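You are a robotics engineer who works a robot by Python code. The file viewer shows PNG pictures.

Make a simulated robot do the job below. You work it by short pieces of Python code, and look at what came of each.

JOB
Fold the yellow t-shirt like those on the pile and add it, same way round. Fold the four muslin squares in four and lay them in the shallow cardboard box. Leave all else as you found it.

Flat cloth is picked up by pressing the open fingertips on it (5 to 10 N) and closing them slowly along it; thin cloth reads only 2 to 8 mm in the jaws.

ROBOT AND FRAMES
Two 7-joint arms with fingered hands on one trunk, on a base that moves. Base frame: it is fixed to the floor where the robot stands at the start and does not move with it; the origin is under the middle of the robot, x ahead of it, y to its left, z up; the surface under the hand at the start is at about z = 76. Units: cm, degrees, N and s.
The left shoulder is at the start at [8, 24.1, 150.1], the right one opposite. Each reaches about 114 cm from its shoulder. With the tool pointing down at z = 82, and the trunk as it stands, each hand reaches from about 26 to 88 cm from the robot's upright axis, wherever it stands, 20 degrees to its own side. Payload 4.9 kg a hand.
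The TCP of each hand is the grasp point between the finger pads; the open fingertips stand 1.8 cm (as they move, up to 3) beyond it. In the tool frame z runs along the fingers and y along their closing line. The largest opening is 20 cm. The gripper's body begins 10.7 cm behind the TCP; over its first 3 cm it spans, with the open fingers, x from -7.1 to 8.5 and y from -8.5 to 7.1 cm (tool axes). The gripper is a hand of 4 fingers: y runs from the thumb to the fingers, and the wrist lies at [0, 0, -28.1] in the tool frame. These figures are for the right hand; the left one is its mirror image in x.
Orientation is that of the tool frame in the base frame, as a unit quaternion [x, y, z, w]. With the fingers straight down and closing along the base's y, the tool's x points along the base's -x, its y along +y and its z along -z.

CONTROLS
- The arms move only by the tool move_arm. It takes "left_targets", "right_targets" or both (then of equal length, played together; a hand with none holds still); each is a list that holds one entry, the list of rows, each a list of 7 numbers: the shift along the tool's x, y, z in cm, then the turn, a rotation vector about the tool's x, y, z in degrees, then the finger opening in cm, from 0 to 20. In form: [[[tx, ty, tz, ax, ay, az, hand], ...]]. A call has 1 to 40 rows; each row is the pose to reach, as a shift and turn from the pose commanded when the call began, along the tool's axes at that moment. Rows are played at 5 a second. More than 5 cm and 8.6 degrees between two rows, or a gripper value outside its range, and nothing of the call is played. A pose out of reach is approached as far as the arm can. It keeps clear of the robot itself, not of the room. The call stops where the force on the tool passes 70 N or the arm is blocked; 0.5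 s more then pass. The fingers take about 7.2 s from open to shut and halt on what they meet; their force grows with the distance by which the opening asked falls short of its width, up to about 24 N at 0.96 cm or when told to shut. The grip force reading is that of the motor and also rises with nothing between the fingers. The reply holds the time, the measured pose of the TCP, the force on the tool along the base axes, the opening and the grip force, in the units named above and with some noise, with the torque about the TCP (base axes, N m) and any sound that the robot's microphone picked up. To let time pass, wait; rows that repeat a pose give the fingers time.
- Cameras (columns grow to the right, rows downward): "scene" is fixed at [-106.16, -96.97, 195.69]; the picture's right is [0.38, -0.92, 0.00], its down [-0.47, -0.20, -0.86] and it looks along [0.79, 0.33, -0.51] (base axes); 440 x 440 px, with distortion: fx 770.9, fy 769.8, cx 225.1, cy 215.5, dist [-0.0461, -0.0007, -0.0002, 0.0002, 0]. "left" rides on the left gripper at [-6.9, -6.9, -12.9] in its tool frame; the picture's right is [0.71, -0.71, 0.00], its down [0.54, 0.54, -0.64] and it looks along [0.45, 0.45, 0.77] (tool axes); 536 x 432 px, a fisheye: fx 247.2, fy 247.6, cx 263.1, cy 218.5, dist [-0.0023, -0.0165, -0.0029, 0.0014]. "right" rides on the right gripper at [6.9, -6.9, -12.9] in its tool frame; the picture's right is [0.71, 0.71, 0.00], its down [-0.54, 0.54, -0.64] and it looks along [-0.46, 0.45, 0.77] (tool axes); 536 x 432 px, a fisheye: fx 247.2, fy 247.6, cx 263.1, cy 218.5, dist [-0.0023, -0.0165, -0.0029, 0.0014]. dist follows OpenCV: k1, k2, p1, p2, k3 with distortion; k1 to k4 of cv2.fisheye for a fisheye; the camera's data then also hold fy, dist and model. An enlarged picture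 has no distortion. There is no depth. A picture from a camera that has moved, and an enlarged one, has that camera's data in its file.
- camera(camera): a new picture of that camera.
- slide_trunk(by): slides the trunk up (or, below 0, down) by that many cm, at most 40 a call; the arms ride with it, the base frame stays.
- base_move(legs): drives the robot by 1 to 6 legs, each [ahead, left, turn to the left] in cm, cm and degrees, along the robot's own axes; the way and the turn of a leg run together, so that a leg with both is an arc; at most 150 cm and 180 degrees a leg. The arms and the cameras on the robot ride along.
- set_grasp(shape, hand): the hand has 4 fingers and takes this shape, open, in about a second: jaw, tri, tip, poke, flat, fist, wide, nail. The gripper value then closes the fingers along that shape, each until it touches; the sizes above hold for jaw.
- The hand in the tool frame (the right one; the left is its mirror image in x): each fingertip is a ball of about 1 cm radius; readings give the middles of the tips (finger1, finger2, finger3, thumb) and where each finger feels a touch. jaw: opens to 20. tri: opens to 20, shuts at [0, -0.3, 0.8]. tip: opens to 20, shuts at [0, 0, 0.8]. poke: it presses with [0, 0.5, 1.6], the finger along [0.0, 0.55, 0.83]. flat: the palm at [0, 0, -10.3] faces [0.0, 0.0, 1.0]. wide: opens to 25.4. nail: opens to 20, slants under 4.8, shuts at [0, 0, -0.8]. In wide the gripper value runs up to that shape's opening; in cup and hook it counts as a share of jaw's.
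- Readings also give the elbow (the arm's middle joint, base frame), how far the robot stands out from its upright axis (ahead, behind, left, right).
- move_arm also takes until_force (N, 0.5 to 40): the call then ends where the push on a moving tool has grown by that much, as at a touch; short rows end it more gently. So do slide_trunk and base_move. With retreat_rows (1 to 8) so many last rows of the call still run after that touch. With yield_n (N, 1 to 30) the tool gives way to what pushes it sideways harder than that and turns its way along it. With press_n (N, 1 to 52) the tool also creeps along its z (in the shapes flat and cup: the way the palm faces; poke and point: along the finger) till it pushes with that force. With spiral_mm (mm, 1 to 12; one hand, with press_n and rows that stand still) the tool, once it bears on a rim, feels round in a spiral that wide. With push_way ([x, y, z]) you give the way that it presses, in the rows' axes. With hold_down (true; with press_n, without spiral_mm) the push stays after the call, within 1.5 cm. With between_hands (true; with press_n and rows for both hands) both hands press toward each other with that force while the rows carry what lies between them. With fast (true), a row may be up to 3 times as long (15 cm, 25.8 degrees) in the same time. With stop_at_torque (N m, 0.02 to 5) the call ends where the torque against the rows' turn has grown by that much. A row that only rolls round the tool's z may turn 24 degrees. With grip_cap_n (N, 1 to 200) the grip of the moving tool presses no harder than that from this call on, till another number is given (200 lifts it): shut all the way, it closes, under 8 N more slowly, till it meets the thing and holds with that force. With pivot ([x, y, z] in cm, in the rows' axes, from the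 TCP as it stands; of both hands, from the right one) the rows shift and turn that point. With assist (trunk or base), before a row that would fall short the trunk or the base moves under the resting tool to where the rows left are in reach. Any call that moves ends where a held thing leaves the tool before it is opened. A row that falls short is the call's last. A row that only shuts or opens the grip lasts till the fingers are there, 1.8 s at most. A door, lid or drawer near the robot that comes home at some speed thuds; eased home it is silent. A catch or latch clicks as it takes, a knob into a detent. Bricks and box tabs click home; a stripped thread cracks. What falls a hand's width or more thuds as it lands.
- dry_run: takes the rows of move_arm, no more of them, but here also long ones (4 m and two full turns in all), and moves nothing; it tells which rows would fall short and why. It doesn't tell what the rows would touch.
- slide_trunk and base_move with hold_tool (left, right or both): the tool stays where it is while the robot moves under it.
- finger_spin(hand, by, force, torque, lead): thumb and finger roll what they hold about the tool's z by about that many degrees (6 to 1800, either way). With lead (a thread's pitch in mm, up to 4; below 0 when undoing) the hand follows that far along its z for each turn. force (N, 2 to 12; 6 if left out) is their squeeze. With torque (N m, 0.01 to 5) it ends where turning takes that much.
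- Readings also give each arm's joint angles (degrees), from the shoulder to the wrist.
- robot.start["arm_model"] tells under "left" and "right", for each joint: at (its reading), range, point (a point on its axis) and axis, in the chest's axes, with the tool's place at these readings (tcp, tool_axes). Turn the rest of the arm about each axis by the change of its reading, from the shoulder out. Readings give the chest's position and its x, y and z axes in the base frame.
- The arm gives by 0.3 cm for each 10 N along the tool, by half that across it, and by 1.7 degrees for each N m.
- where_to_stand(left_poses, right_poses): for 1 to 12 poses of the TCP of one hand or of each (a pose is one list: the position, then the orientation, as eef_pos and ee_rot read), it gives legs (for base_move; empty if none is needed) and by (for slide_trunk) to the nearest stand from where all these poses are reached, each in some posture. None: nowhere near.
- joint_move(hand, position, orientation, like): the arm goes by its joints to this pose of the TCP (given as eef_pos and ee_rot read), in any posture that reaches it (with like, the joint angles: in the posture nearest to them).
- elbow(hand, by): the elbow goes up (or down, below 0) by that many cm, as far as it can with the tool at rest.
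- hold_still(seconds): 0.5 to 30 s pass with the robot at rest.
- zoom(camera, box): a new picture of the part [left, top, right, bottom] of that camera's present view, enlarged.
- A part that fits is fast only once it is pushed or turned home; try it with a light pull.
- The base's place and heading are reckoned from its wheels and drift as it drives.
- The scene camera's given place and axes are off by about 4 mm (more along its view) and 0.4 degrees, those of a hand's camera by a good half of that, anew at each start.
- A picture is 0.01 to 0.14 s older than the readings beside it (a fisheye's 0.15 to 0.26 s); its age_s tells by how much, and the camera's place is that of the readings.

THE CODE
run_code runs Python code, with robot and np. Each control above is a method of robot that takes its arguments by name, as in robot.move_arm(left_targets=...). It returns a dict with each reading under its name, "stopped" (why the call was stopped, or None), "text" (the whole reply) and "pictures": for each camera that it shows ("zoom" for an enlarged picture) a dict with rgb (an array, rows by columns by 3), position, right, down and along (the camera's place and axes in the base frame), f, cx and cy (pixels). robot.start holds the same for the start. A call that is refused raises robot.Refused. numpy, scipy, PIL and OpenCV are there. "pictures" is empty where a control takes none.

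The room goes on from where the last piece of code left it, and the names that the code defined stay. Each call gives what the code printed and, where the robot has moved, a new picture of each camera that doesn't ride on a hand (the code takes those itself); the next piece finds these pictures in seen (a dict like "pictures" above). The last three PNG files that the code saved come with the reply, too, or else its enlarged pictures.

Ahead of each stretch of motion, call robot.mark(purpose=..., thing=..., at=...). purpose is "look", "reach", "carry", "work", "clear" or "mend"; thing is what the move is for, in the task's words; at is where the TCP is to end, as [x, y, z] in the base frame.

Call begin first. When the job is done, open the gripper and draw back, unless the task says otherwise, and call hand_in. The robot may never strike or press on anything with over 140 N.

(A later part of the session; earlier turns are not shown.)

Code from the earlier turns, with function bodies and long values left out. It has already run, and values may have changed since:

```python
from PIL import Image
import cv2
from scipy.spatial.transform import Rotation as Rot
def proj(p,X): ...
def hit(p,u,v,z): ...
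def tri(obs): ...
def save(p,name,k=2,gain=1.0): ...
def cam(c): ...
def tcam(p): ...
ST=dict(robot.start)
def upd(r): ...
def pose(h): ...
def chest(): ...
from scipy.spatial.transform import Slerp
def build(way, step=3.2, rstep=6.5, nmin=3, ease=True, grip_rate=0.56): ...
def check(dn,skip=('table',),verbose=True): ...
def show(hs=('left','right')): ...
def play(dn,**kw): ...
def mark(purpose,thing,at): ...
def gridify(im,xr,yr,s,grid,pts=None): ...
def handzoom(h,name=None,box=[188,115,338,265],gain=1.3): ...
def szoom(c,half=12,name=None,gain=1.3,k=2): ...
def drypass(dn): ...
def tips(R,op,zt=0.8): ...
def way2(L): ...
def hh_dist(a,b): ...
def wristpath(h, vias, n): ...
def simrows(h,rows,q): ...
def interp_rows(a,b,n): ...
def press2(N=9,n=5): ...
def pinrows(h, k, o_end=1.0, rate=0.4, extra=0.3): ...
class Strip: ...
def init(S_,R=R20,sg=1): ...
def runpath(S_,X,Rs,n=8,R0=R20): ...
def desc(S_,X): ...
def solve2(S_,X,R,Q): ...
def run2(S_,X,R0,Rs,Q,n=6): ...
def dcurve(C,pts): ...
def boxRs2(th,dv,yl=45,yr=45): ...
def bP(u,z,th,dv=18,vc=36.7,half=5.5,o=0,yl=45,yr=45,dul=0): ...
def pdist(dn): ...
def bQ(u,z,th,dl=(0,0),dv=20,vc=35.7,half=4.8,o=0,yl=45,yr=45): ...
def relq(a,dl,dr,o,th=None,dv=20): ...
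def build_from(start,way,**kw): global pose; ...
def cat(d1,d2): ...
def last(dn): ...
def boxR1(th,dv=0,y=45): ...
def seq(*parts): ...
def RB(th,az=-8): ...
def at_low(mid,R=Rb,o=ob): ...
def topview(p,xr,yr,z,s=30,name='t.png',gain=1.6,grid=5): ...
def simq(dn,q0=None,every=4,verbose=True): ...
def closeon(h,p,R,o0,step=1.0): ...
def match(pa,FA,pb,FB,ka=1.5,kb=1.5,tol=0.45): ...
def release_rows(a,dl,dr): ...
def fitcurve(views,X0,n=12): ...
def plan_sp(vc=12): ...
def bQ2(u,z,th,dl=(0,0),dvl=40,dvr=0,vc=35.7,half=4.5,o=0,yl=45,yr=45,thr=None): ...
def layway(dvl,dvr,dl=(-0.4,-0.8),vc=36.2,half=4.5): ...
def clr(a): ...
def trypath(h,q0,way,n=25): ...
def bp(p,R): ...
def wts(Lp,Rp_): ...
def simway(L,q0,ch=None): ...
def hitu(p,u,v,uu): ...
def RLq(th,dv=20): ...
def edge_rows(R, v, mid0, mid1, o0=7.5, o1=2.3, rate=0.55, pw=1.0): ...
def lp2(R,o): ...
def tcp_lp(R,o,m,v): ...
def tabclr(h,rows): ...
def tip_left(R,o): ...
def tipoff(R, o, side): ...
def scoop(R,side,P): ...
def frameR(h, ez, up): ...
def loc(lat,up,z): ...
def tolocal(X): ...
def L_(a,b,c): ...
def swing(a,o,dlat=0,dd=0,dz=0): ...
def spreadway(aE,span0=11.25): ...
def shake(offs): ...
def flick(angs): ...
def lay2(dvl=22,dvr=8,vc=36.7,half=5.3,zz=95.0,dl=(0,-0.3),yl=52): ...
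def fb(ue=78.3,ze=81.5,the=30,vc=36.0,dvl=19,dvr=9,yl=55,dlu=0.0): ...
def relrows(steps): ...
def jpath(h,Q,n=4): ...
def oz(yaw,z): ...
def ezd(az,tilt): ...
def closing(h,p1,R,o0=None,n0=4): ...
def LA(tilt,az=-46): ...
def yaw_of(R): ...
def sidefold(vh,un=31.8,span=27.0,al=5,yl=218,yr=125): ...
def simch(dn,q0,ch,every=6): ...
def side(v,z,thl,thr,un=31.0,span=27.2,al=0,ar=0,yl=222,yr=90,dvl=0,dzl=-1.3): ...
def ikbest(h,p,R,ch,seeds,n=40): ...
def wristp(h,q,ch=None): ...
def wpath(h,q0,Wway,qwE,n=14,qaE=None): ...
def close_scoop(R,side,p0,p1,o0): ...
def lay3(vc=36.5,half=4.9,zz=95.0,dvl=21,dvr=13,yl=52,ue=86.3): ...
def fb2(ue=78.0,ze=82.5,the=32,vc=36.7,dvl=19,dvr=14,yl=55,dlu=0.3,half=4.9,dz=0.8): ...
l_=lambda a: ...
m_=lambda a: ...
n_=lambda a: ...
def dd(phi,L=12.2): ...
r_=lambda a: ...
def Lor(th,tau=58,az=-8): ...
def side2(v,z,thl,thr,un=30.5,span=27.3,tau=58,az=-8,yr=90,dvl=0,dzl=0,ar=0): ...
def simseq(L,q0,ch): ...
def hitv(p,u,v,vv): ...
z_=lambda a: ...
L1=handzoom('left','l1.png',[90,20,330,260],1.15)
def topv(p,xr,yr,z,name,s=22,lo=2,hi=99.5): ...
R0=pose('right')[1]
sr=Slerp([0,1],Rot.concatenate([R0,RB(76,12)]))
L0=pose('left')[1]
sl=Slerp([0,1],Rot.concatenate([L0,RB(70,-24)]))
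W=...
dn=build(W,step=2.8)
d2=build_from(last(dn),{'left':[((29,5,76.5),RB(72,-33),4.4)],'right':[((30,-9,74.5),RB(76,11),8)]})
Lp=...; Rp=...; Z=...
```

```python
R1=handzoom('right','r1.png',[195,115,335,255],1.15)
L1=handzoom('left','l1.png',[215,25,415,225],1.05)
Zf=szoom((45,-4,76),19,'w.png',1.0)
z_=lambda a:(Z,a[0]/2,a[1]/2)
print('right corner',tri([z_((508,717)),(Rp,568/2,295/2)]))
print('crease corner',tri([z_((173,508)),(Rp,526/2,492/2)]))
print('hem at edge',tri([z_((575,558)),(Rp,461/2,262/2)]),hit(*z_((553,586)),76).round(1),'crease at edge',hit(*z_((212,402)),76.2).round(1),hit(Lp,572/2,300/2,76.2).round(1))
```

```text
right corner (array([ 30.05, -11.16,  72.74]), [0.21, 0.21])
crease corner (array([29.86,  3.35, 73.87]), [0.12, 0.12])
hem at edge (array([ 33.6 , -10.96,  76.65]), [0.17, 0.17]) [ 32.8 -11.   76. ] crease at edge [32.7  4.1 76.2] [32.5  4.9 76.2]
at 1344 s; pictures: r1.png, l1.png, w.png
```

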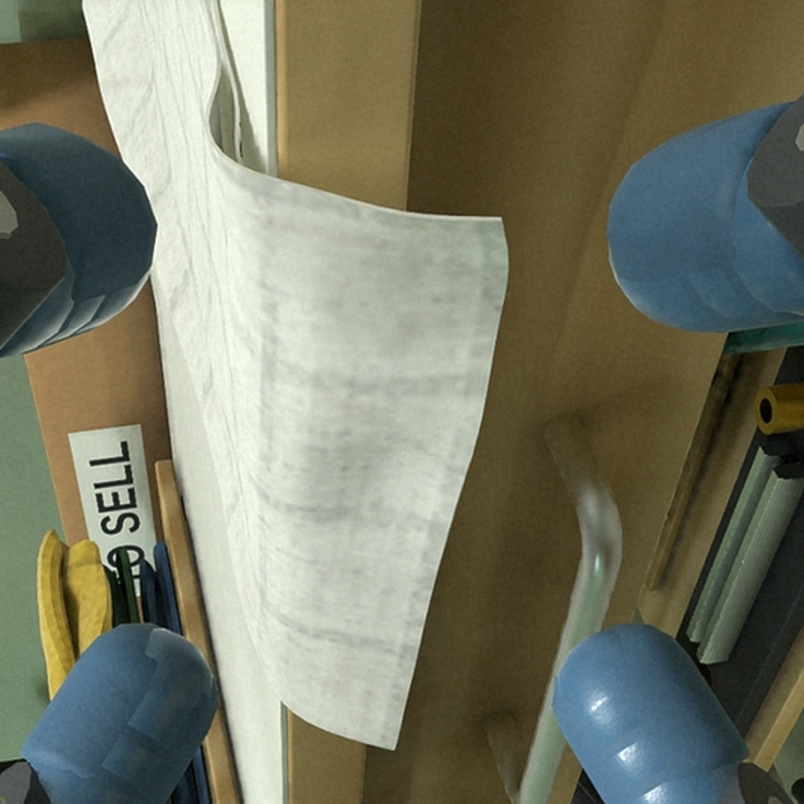

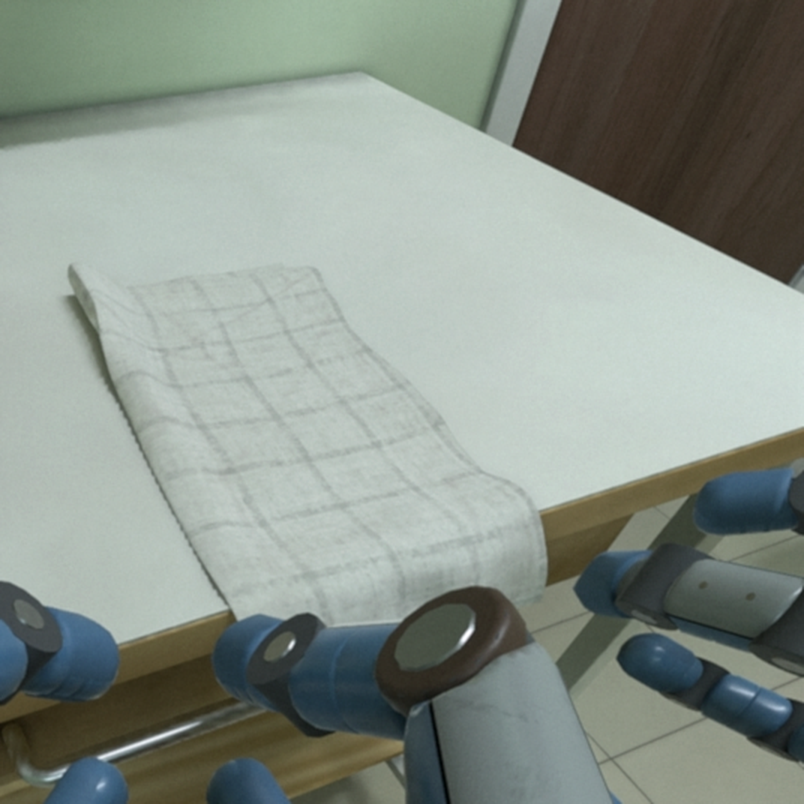

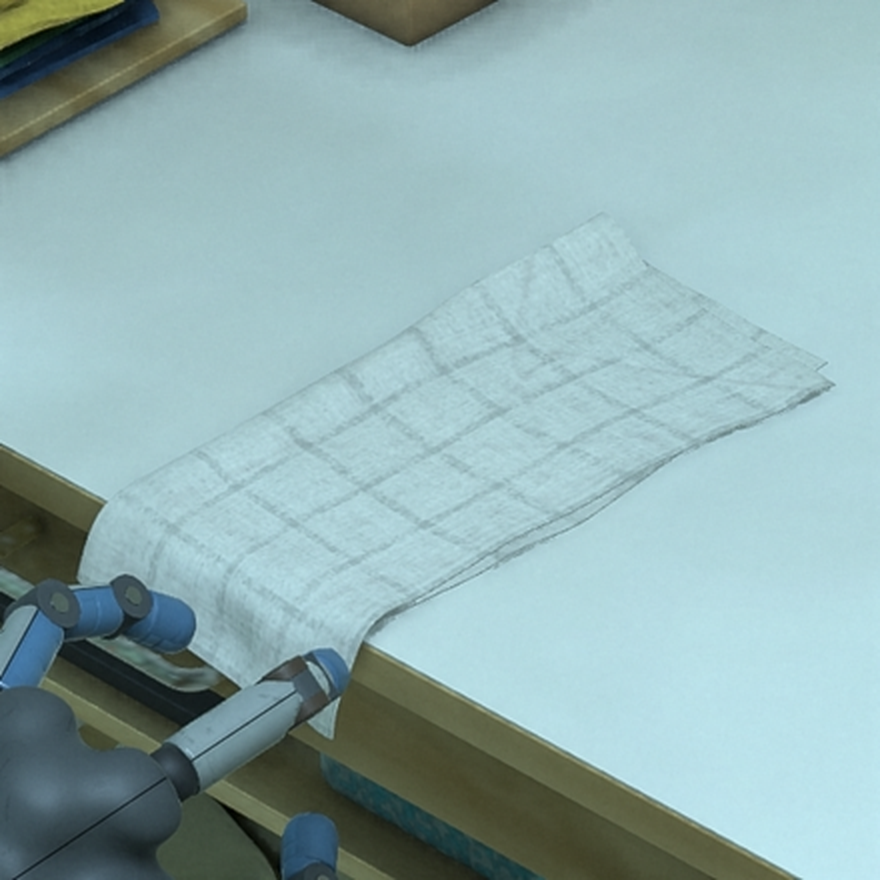

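```python
for X in [(31.8,-10,72),(31.2,-10,72.4),(30.6,-10,72.7),(30.05,-11.16,72.74)]: print(X,(proj(R1,[X])[0]*1.5).round())
Rs=RB(76,7);vv=-9.5
Wr=scoop(Rs,-1,[((28.2,vv-0.4,70.9),8.3),((31.8,vv,70.8),8.3),((31.2,vv,72.7),7.7),((30.4,vv,74.4),6.6)])
dn=build({'right':Wr},step=1.3);check(dn,skip=());print(tabclr('right',dn['right']));print(drypass(dn))
for a in Wr: print((a[0]+tips(a[1],a[2])).round(1).tolist())
```

```text
(31.8, -10, 72) [510. 198.]
(31.2, -10, 72.4) [498. 221.]
(30.6, -10, 72.7) [491. 246.]
(30.05, -11.16, 72.74) [507. 204.]
 check right hand (0.3, 'table', 9) arm (24.5, 'table', 7) ikerr 0 q [  97.   22. -139.  107.  -53.  -40.  -62.]
 rows 13 hand-hand (7.8, 6)
[5.0, 4.4, 3.7, 3.0, 2.2, 1.4, 0.9, 0.9, 1.1, 0.3, 0.6, 0.8, 1.0]
True
[[28.2, -9.9, 70.9], [27.3, -2.7, 70.9], [29.1, -2.5, 78.0], [29.9, -9.7, 78.0]]
[[31.8, -9.5, 70.8], [30.9, -2.3, 70.8], [32.7, -2.1, 77.9], [33.5, -9.3, 77.9]]
[[31.2, -9.5, 72.7], [30.4, -2.7, 72.7], [32.0, -2.5, 79.4], [32.8, -9.3, 79.4]]
[[30.4, -9.5, 74.4], [29.7, -3.5, 74.4], [31.1, -3.3, 80.3], [31.9, -9.3, 80.3]]
at 1344 s; pictures: scene
```

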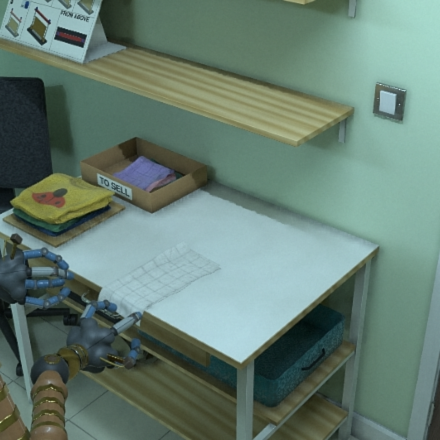

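```python
Wr=scoop(Rs,-1,[((28.2,vv-0.4,70.8),8.3),((31.9,vv,70.7),8.4),((31.8,vv,71.7),8.1),((31.0,vv,72.8),7.6),((30.4,vv,74.3),6.6)])
dn=build({'right':Wr},step=1.2);print(tabclr('right',dn['right']))
if drypass(dn):
    mark('reach','overhanging end of the white muslin square',Wr[-1][0])
    play(dn);show(['right']);print(ST['right_touch'])
    R1=handzoom('right','r1.png',[185,105,345,265],1.15)
    Lp=tcam(cam('left'));save(Lp,'l.png',2,1.0)
    Z=szoom((32,-4,76),10,'w.png',1.0)
```

```text
[5.0, 4.4, 3.8, 3.1, 2.4, 1.7, 1.0, 0.8, 0.8, 0.7, 0.5, 0.7, 0.9, 1.0]
 right: p[29.99 -6.53 77.45] z[ 0.96  0.12 -0.24] y[-0.25  0.68 -0.69] open 6.57 grip 0.0 F[ 0.5 -4.8  3. ] elbow[-22. -43.  90.] q[  82   29 -133  107  -54  -48  -53]
 t 1347.2 stopped None
[[1.07, -0.39, 1.75], None, None, None]
at 1347 s; pictures: scene, r1.png, l.png, w.png
```

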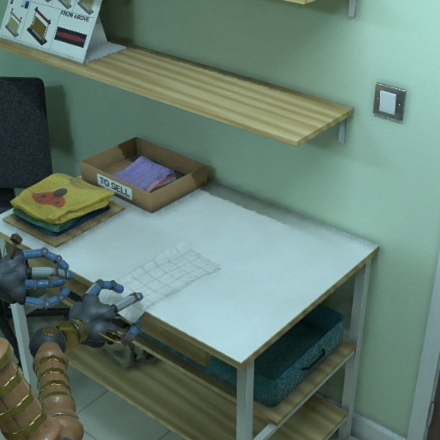

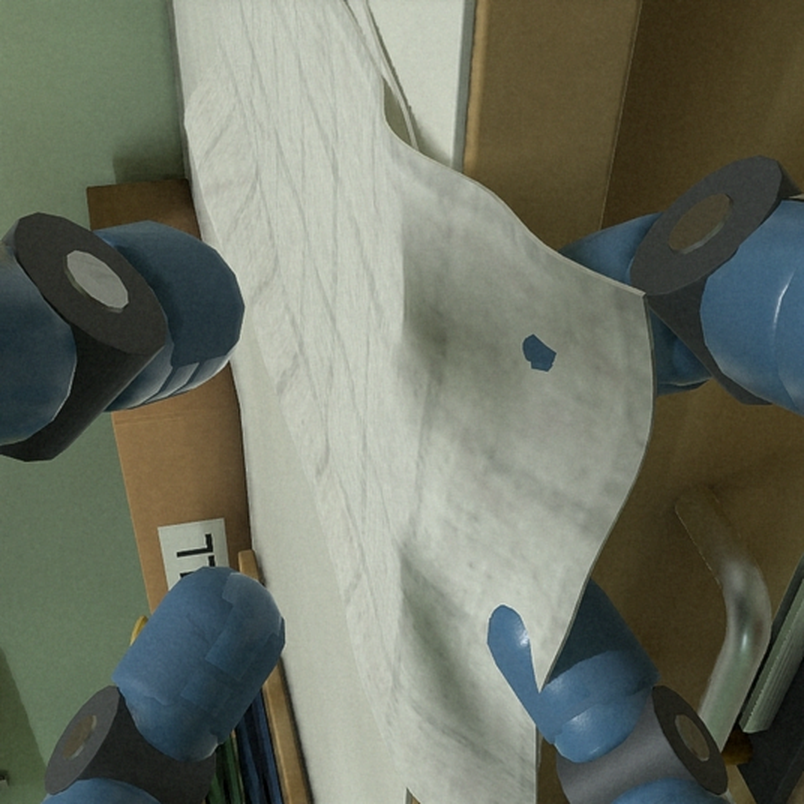

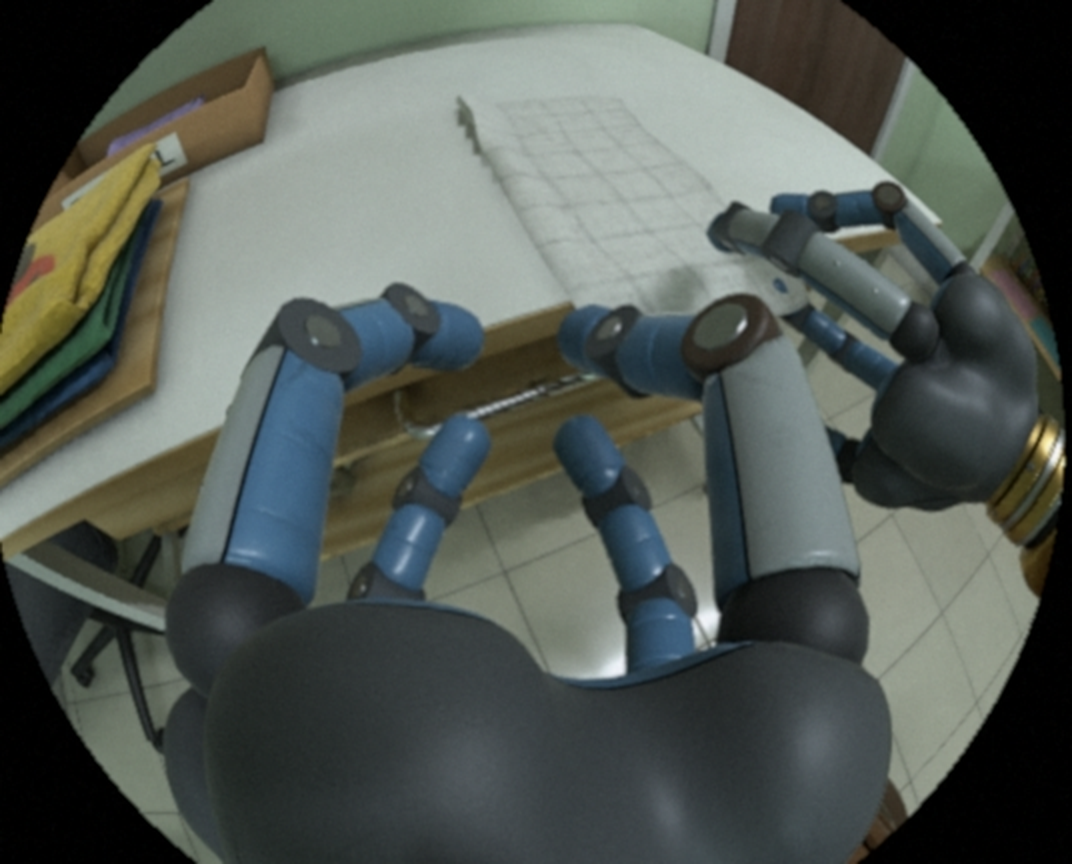

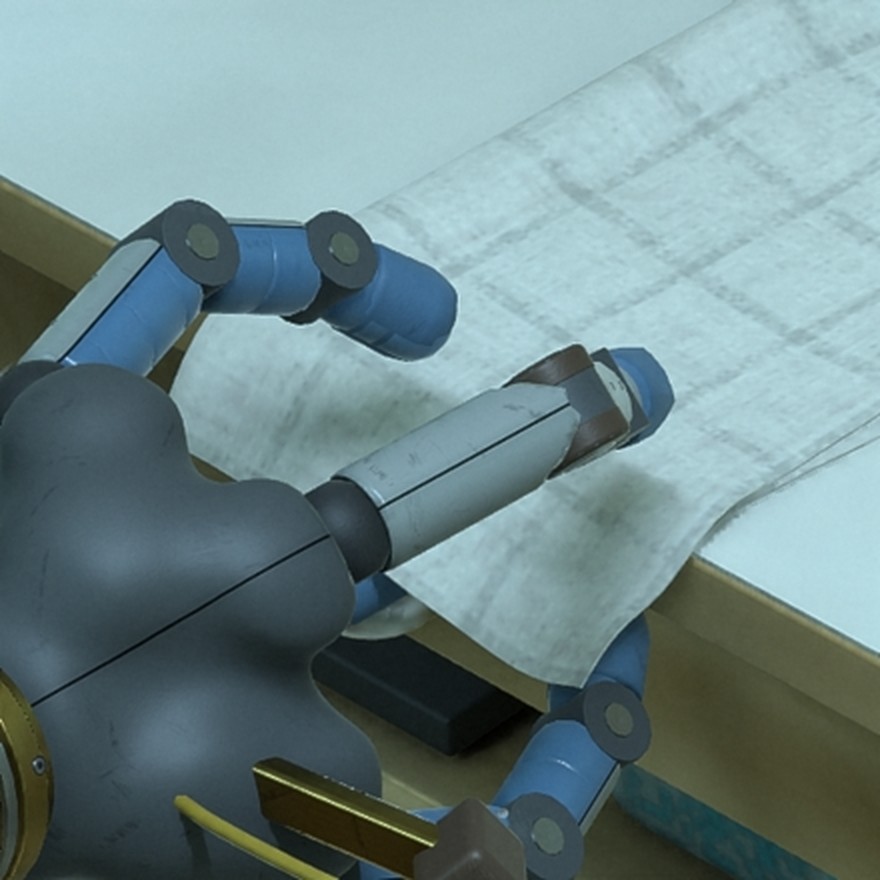

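```python
print([(proj(R1,[X])[0]*1.5).round().tolist() for X in [(32.2,-10,75),(32.2,-10,72.5),(32.2,-7,72.5)]])
Wc=close_scoop(Rs,-1,(30.4,vv,74.3),(30.3,vv+0.3,75.7),6.6)
dn={'right':Wc};print(tabclr('right',Wc),Wc[-1][0].round(1))
if drypass(dn):
    mark('reach','overhanging end of the white muslin square',Wc[-1][0])
    play(dn);show(['right'])
    R1=handzoom('right','r1.png',[185,105,345,265],1.15)
    Lp=tcam(cam('left'));save(Lp,'l.png',2,1.0)
    Z=szoom((32,-3,76),10,'w.png',1.0)
```

```text
[[524.0, 212.0], [687.0, 197.0], [647.0, 366.0]]
[1.0, 1.0, 1.0, 1.0, 1.0, 1.0, 0.8, 0.8, 0.8, 0.8, 0.8, 1.2, 1.2] [29.9 -8.1 76.9]
 right: p[29.88 -8.14 76.93] z[ 0.97  0.11 -0.24] y[-0.25  0.68 -0.69] open 0.84 grip 23.6 F[ 1.2 -4.2  2.6] elbow[-22. -44.  91.] q[  82   30 -134  107  -54  -48  -51]
 t 1350.7 stopped None
at 1351 s; pictures: scene, r1.png, l.png, w.png
```

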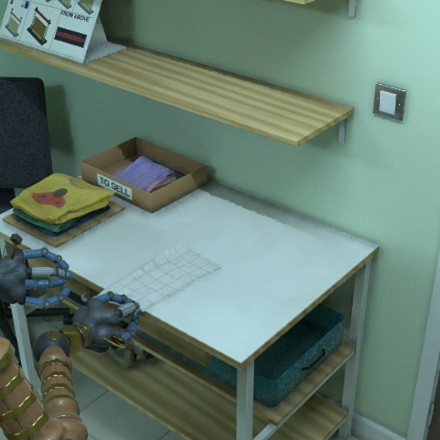

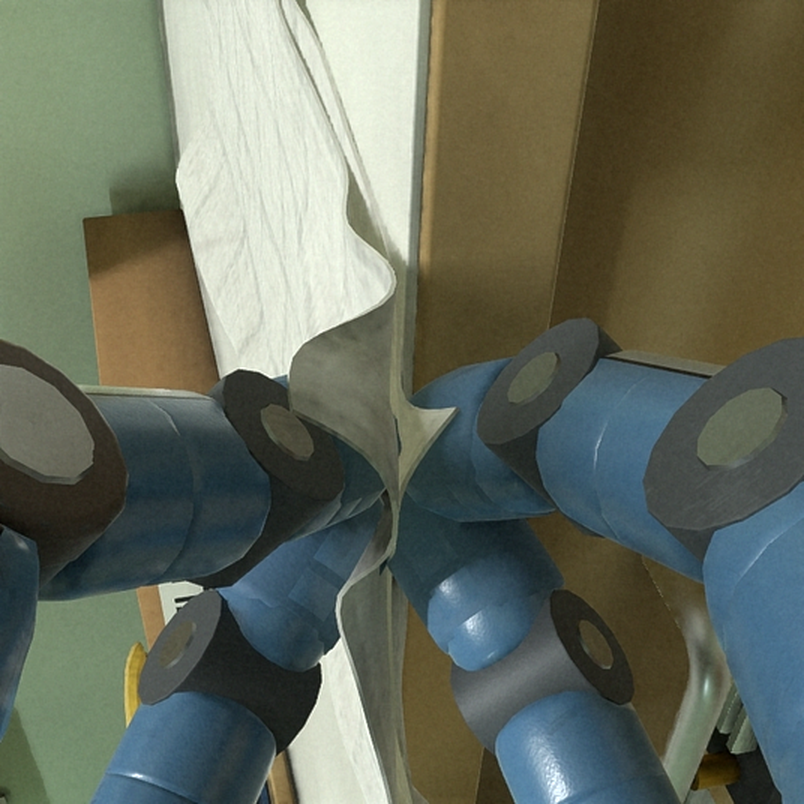

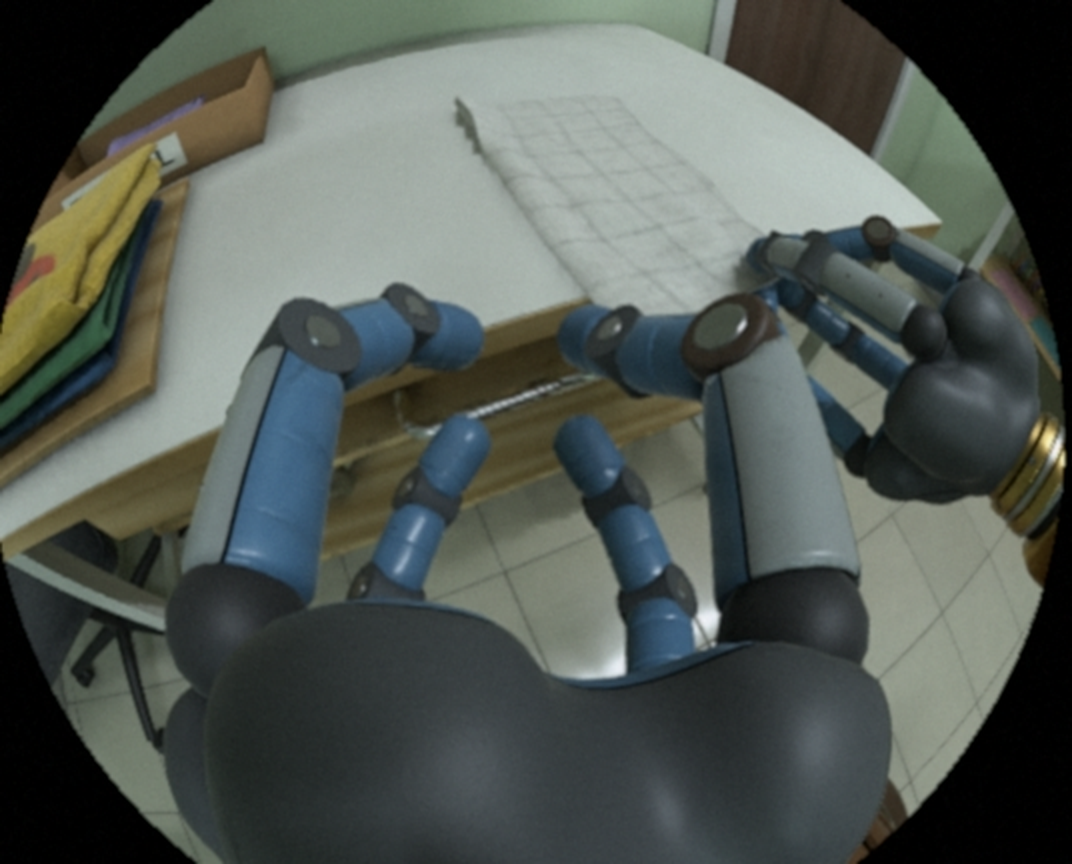

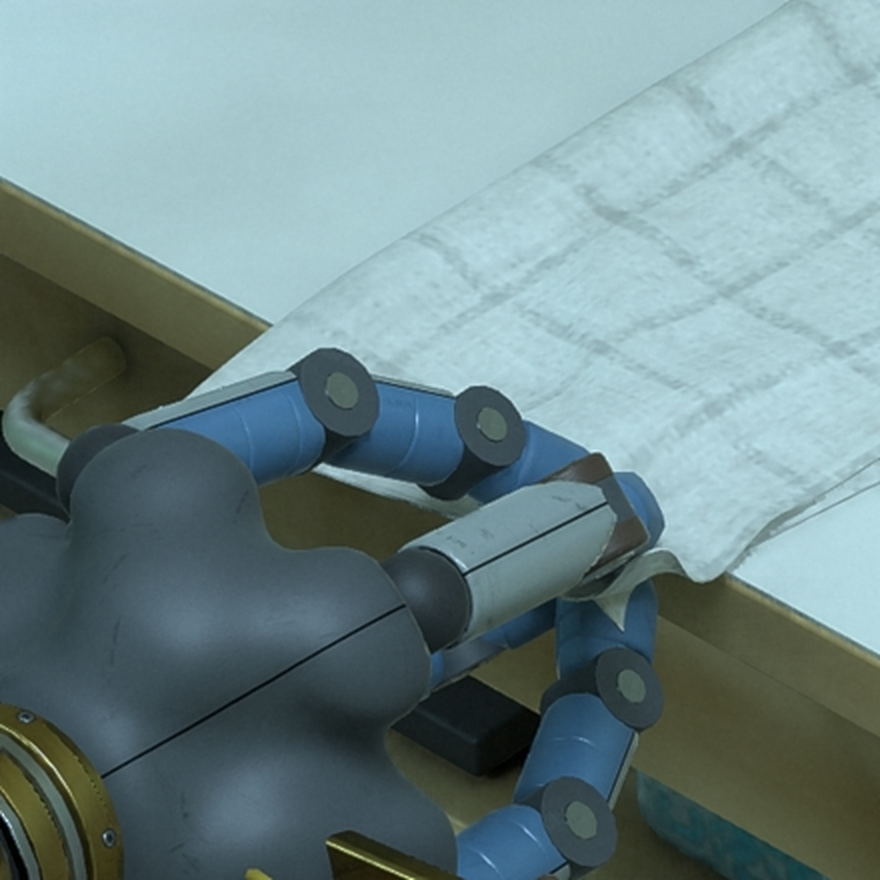

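```python
R2=handzoom('right','r1.png',[205,215,325,335],1.15)
L1=handzoom('left','l1.png',[260,110,400,250],1.05)
z_=lambda a:(Z,a[0]/2,a[1]/2)
print('crease at edge',hit(*z_((272,325)),76.3).round(1),hit(Lp,590/2,300/2,76.3).round(1),hit(*z_((188,395)),76).round(1))
for X in [(29,3,76),(29,2,75.5)]: print((proj(R2,[X])[0]*1.5).round(),(proj(L1,[X])[0]*1.5).round(),(proj(Z,[X])[0]*2).round())
```

```text
crease at edge [32.5  3.  76.3] [32.1  4.1 76.3] [29.7  2.9 76. ]
[435. 483.] [288. 393.] [164. 407.]
[469. 446.] [324. 394.] [196. 441.]
at 1351 s; pictures: r1.png, l1.png
```

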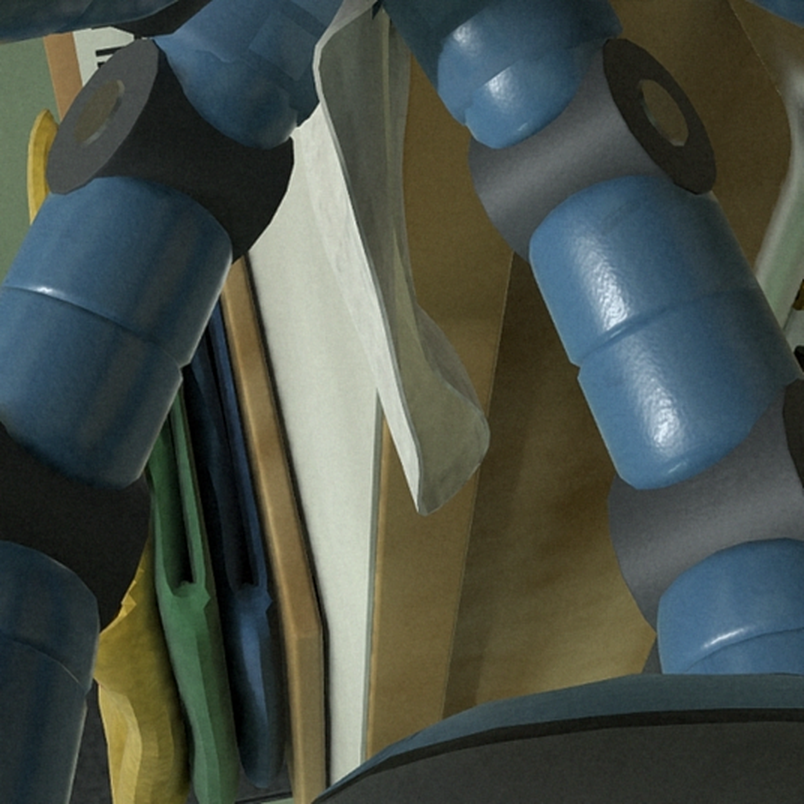

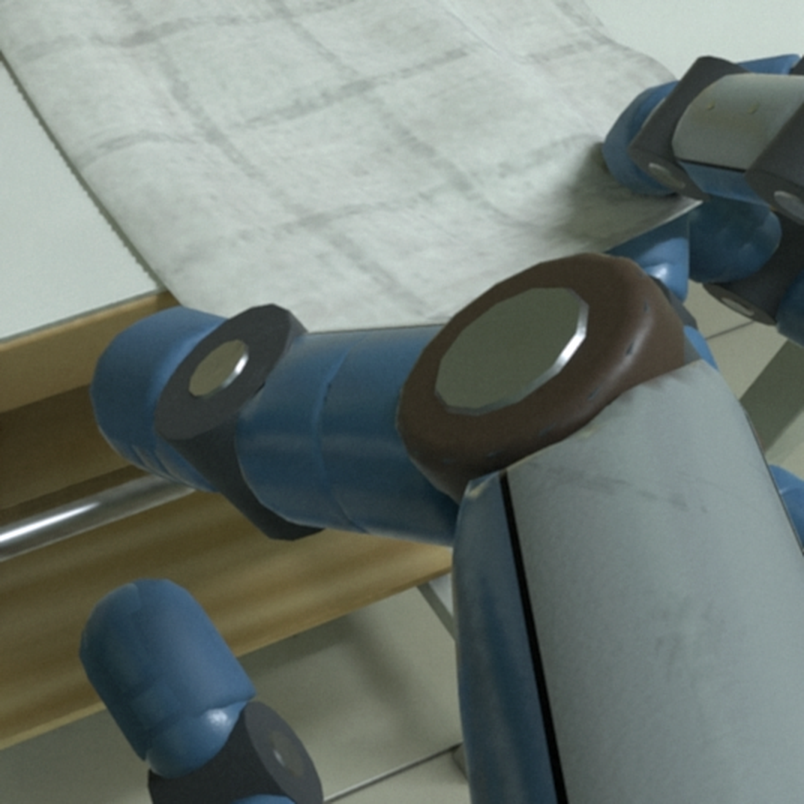

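```python
Rls=RB(72,-33);vl=2.3
Wl=scoop(Rls,1,[((27.8,vl+1.8,73.5),4.8),((30.5,vl,73.5),4.8),((31.0,vl,74.6),4.0)])
pr0=pose('right')[0];pin=pr0+0.45*Rs.apply([0,0,1])
Wr=[(pin-0.45*RB(76,a).apply([0,0,1]),RB(76,a),0) for a in (19,20,20)]
dn=build({'left':Wl,'right':Wr},step=1.8);check(dn,skip=());print(tabclr('left',dn['left']),tabclr('right',dn['right']))
print([hh_dist(a,b) for a,b in zip(dn['left'],dn['right'])]);print(drypass(dn))
for a in Wl: print((a[0]+tips(a[1],a[2])).round(1).tolist())
Wc=close_scoop(Rls,1,(31.0,vl,74.6),(31.0,vl,75.65),4.0);print(Wc[-1][0].round(1),(Wc[-1][0]+0.45*Rls.apply([0,0,1])).round(1),pin.round(1),tabclr('left',Wc),[hh_dist(a,Wr[-1]) for a in Wc])
```

```text
check left hand (0.4, 'table', 9) arm (22.7, 'table', 9) ikerr 0 q [  40.   67. -137.  106.  -45.  -52. -107.]
 check right hand (1.1, 'table', 5) arm (25.1, 'table', 8) ikerr 0 q [  81.   39. -132.  107.  -52.  -33.  -48.]
 rows 11 hand-hand (1.0, 8)
[6.0, 5.6, 5.2, 4.5, 3.8, 3.2, 2.6, 1.4, 0.6, 0.4, 0.4] [1.3, 1.2, 1.2, 1.2, 1.2, 1.1, 1.1, 1.1, 1.1, 1.1, 1.1]
[9.8, 8.2, 6.9, 5.7, 4.6, 3.7, 2.6, 1.5, 1.0, 1.1, 1.3]
True
[[25.2, 0.1, 73.5], [27.8, 4.1, 73.5], [29.0, 3.3, 78.1], [26.4, -0.7, 78.1]]
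[[27.9, -1.7, 73.5], [30.5, 2.3, 73.5], [31.7, 1.5, 78.1], [29.1, -2.5, 78.1]]
[[28.7, -1.3, 74.6], [31.0, 2.3, 74.6], [32.1, 1.6, 78.6], [29.8, -2.0, 78.6]]
[30.2  1.4 76.9] [30.6  1.2 76.8] [30.3 -8.1 76.8] [0.4, 0.2, 0.2, 0.2, 0.2, 0.2, 0.7, 0.7] [1.6, 1.7, 2.0, 2.2, 2.4, 2.5, 2.6, 2.6]
at 1351 s; pictures: scene
```

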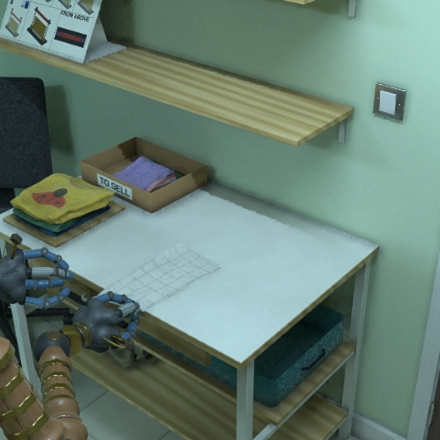

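```python
Rls=RB(72,-34);vl=2.5
Wl=scoop(Rls,1,[((27.8,vl+1.8,73.5),4.6),((30.6,vl,73.5),4.6),((30.95,vl,74.3),4.0)])
Wr=[(pin-0.45*RB(76,a).apply([0,0,1]),RB(76,a),0) for a in (20,22,22)]
dn=build({'left':Wl,'right':Wr},step=1.7);print(tabclr('left',dn['left']),[hh_dist(a,b) for a,b in zip(dn['left'],dn['right'])])
if drypass(dn):
    mark('reach','overhanging end of the white muslin square',Wl[-1][0])
    play(dn);show()
    L1=handzoom('left','l1.png',[175,95,355,275],1.05)
    R2=handzoom('right','r1.png',[195,175,345,325],1.15)
```

```text
[6.0, 5.6, 5.2, 4.5, 3.9, 3.3, 2.8, 1.6, 0.7, 0.4, 0.4] [9.8, 8.4, 7.2, 6.1, 5.1, 4.2, 3.4, 2.3, 1.6, 1.6, 1.8]
 left: p[29.64  0.69 76.54] z[ 0.79 -0.53 -0.31] y[ 0.21  0.71 -0.67] open 3.96 grip 0.1 F[-2.4  3.2  1.2] elbow[  4.  48. 111.] q[  40   67 -138  106  -46  -51 -106]
 right: p[29.91 -8.29 76.94] z[ 0.9   0.36 -0.25] y[-0.43  0.59 -0.68] open 0.84 grip 24.2 F[ 1.7 -4.   1.4] elbow[-20. -50.  95.] q[  80   40 -132  108  -50  -32  -49]
 t 1353.2 stopped None
at 1353 s; pictures: scene, l1.png, r1.png
```

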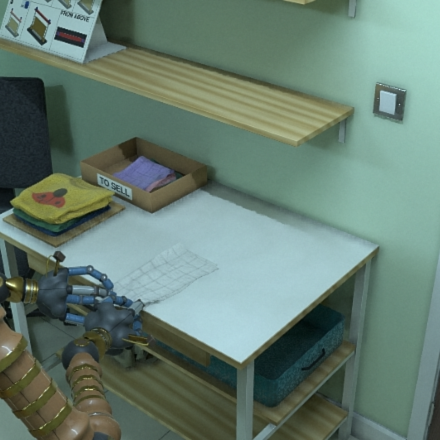

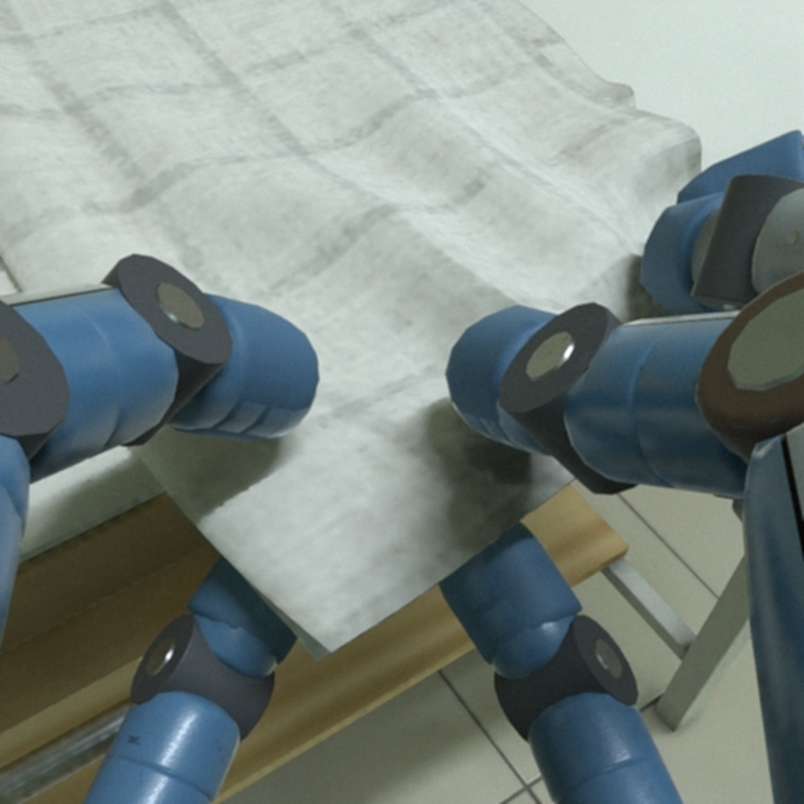

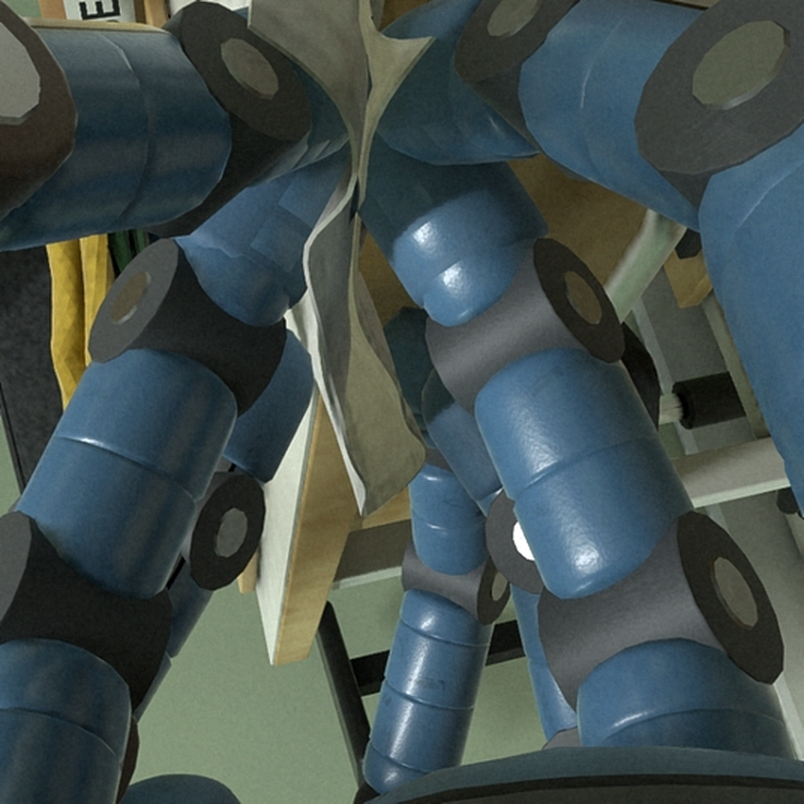

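```python
l_=lambda a:(L1,a[0]/1.5,a[1]/1.5)
K=tri([l_((322,658)),(R2,362/1.5,513/1.5)]);print(K)
for a in [(322,658),(195,522),(130,450),(20,290),(442,583),(575,483)]: print(a,hit(*l_(a),76.4).round(1))
Wc=close_scoop(Rls,1,(30.95,vl,74.3),(30.7,vl-0.3,75.65),4.0);print((Wc[-1][0]+0.45*Rls.apply([0,0,1])).round(1))
```

```text
(array([28.07,  3.01, 76.29]), [0.06, 0.06])
(322, 658) [28.1  3.  76.4]
(195, 522) [31.5  3.5 76.4]
(130, 450) [33.5  3.7 76.4]
(20, 290) [38.5  3.7 76.4]
(442, 583) [28.1  0.7 76.4]
(575, 483) [28.5 -2.4 76.4]
[30.3  1.1 76.8]
at 1353 s; pictures: none, as the robot has not moved
```

```python
Wc=close_scoop(Rls,1,(30.95,vl,74.3),(30.55,vl+0.05,75.65),4.0);dn={'left':Wc}
if drypass(dn):
    mark('reach','overhanging end of the white muslin square',Wc[-1][0])
    play(dn);show()
    L1=handzoom('left','l1.png',[175,95,355,275],1.05)
    R2=handzoom('right','r1.png',[195,125,345,325],1.15)
    Zf=szoom((44,-4,76),20,'w.png',1.0)
print(pose('left')[0]-pose('right')[0], np.linalg.norm((pose('left')[0]+0.45*pose('left')[1].apply([0,0,1]))-(pose('right')[0]+0.45*pose('right')[1].apply([0,0,1]))))
```

```text
left: p[29.75  1.67 76.88] z[ 0.79 -0.53 -0.31] y[ 0.21  0.71 -0.67] open 1.17 grip 24.1 F[-1.2  0.8  1.7] elbow[  3.  49. 111.] q[  41   68 -139  106  -47  -51 -105]
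 right: p[29.92 -8.25 76.93] z[ 0.9   0.36 -0.25] y[-0.43  0.59 -0.68] open 0.84 grip 24.2 F[ 1.6 -1.9  1.4] elbow[-20. -50.  95.] q[  80   40 -132  108  -50  -32  -49]
 t 1355.5 stopped None
[-0.17129054  9.92068342 -0.05      ] 9.521033287594319
at 1356 s; pictures: scene, l1.png, r1.png, w.png
```

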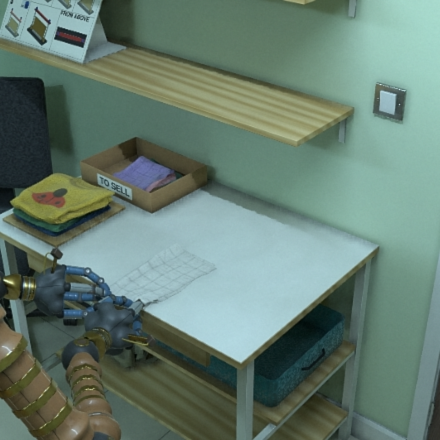

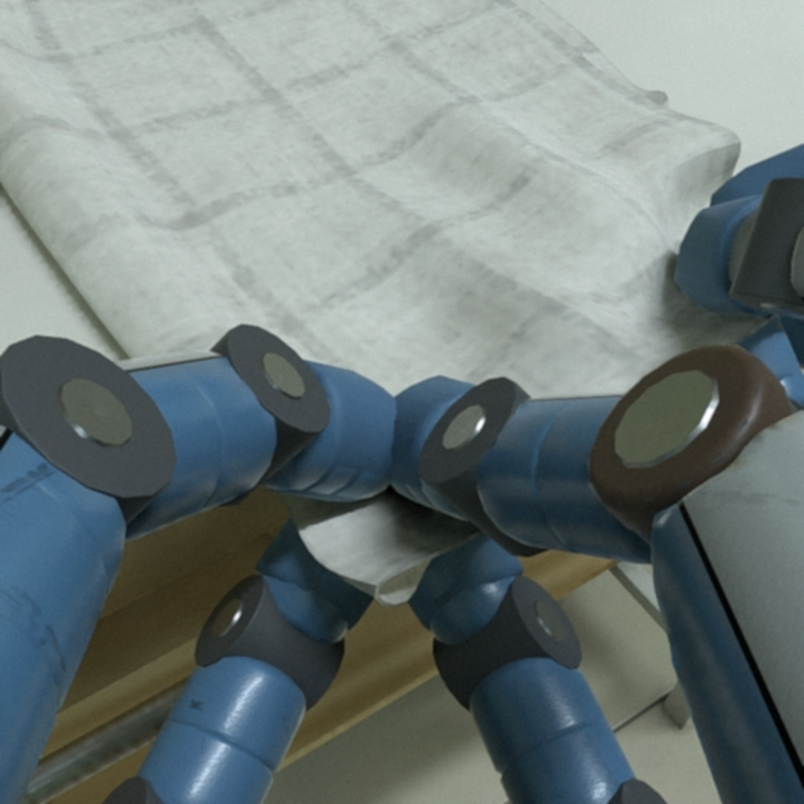

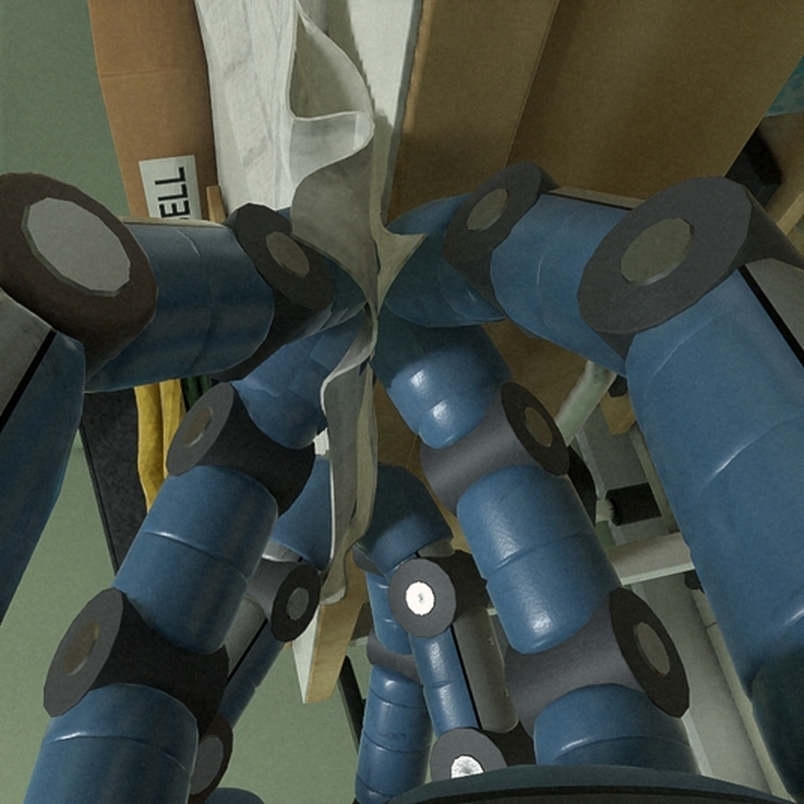

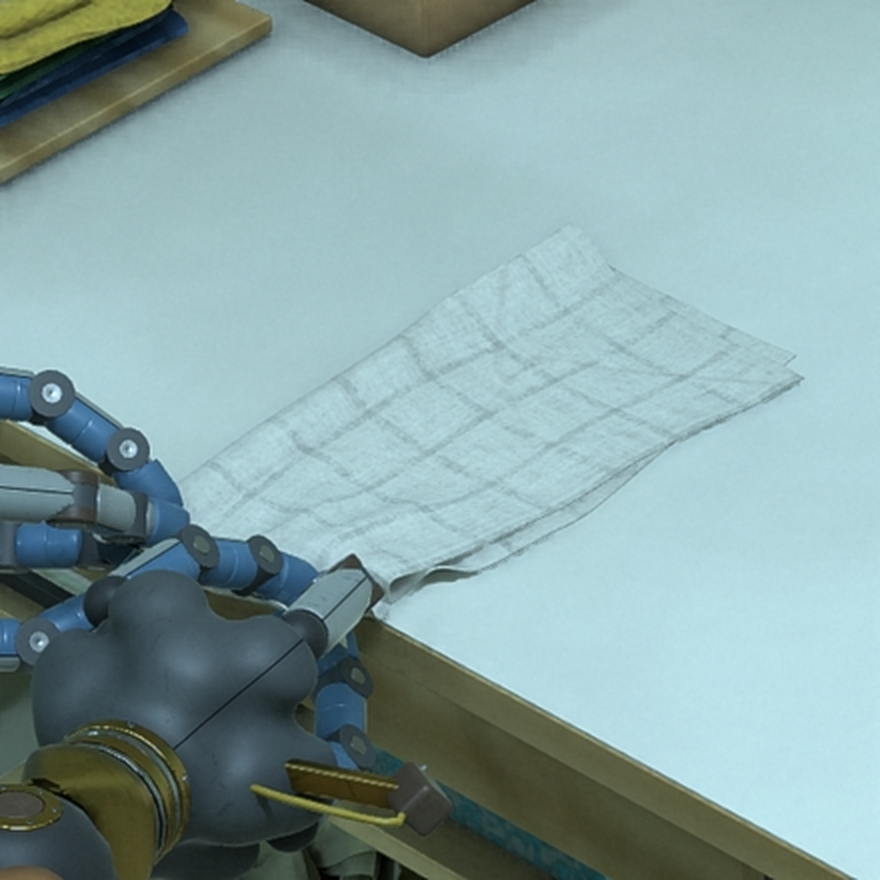

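```python
PL=[bQ2(30.3,80,73,dvl=32,dvr=19,vc=-3.3,half=4.95,yl=48),bQ2(34,90,70,dvl=30,dvr=16,vc=-3.5,half=4.95,yl=50),bQ2(41,103,64,dvl=28,dvr=13,vc=-3.7,half=4.95,yl=52),bQ2(42,112,58,dvl=27,dvr=12,vc=-3.7,half=4.95,yl=52)]
dn=build(way2(PL),step=2.4);check(dn,skip=());print([hh_dist(a,b) for a,b in zip(dn['left'],dn['right'])]);simq(dn)
if drypass(dn):
    mark('carry','white muslin square',PL[-1][1][0])
    play(dn);show()
    Z=szoom((43,-4,98),20,'w.png',1.05)
    Rp=tcam(cam('right'));save(Rp,'r.png',2,1.0)
    Lp=tcam(cam('left'));save(Lp,'l.png',2,1.0)
```

```text
check left hand (1.2, 'table', 0) arm (22.7, 'table', 0) ikerr 0 q [  38.  110. -112.  119.   18.  -38. -101.]
 check right hand (1.2, 'table', 0) arm (25.0, 'table', 0) ikerr 0 q [ 47.  71. -84. 124.  26. -74. -67.]
 rows 19 hand-hand (2.3, 18)
[3.3, 3.7, 3.6, 3.5, 3.3, 3.2, 3.1, 3.0, 2.9, 2.9, 2.8, 2.7, 2.6, 2.5, 2.5, 2.4, 2.4, 2.4, 2.3]
 sim left margin 9 err 0.0 [[45, 68, -134, 111, -44, -50, -98], [43, 78, -127, 118, -27, -50, -102], [40, 88, -120, 118, -10, -47, -102], [39, 101, -114, 119, 8, -42, -102], [38, 110, -112, 119, 18, -38, -101]]
 sim right margin 15 err 0.0 [[76, 43, -127, 116, -35, -41, -54], [66, 49, -115, 122, -17, -52, -61], [57, 57, -102, 123, 0, -61, -65], [50, 66, -90, 124, 17, -69, -67], [47, 71, -84, 124, 26, -74, -67]]
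 left: p[ 41.97   1.3  112.05] z[ 0.76 -0.45 -0.47] y[-0.18  0.55 -0.82] open 1.2 grip 24.0 F[-2.4  1.6  0.4] elbow[  7.  48. 145.] q[  39  110 -112  120   18  -38 -100]
 right: p[ 41.86  -8.68 112.05] z[ 0.83  0.22 -0.51] y[-0.5   0.69 -0.52] open 0.84 grip 23.9 F[ 1.6 -0.7  2.3] elbow[  4. -52. 117.] q[ 48  71 -84 125  26 -74 -67]
 t 1360.4 stopped None
at 1362 s; pictures: scene, w.png, r.png, l.png
```

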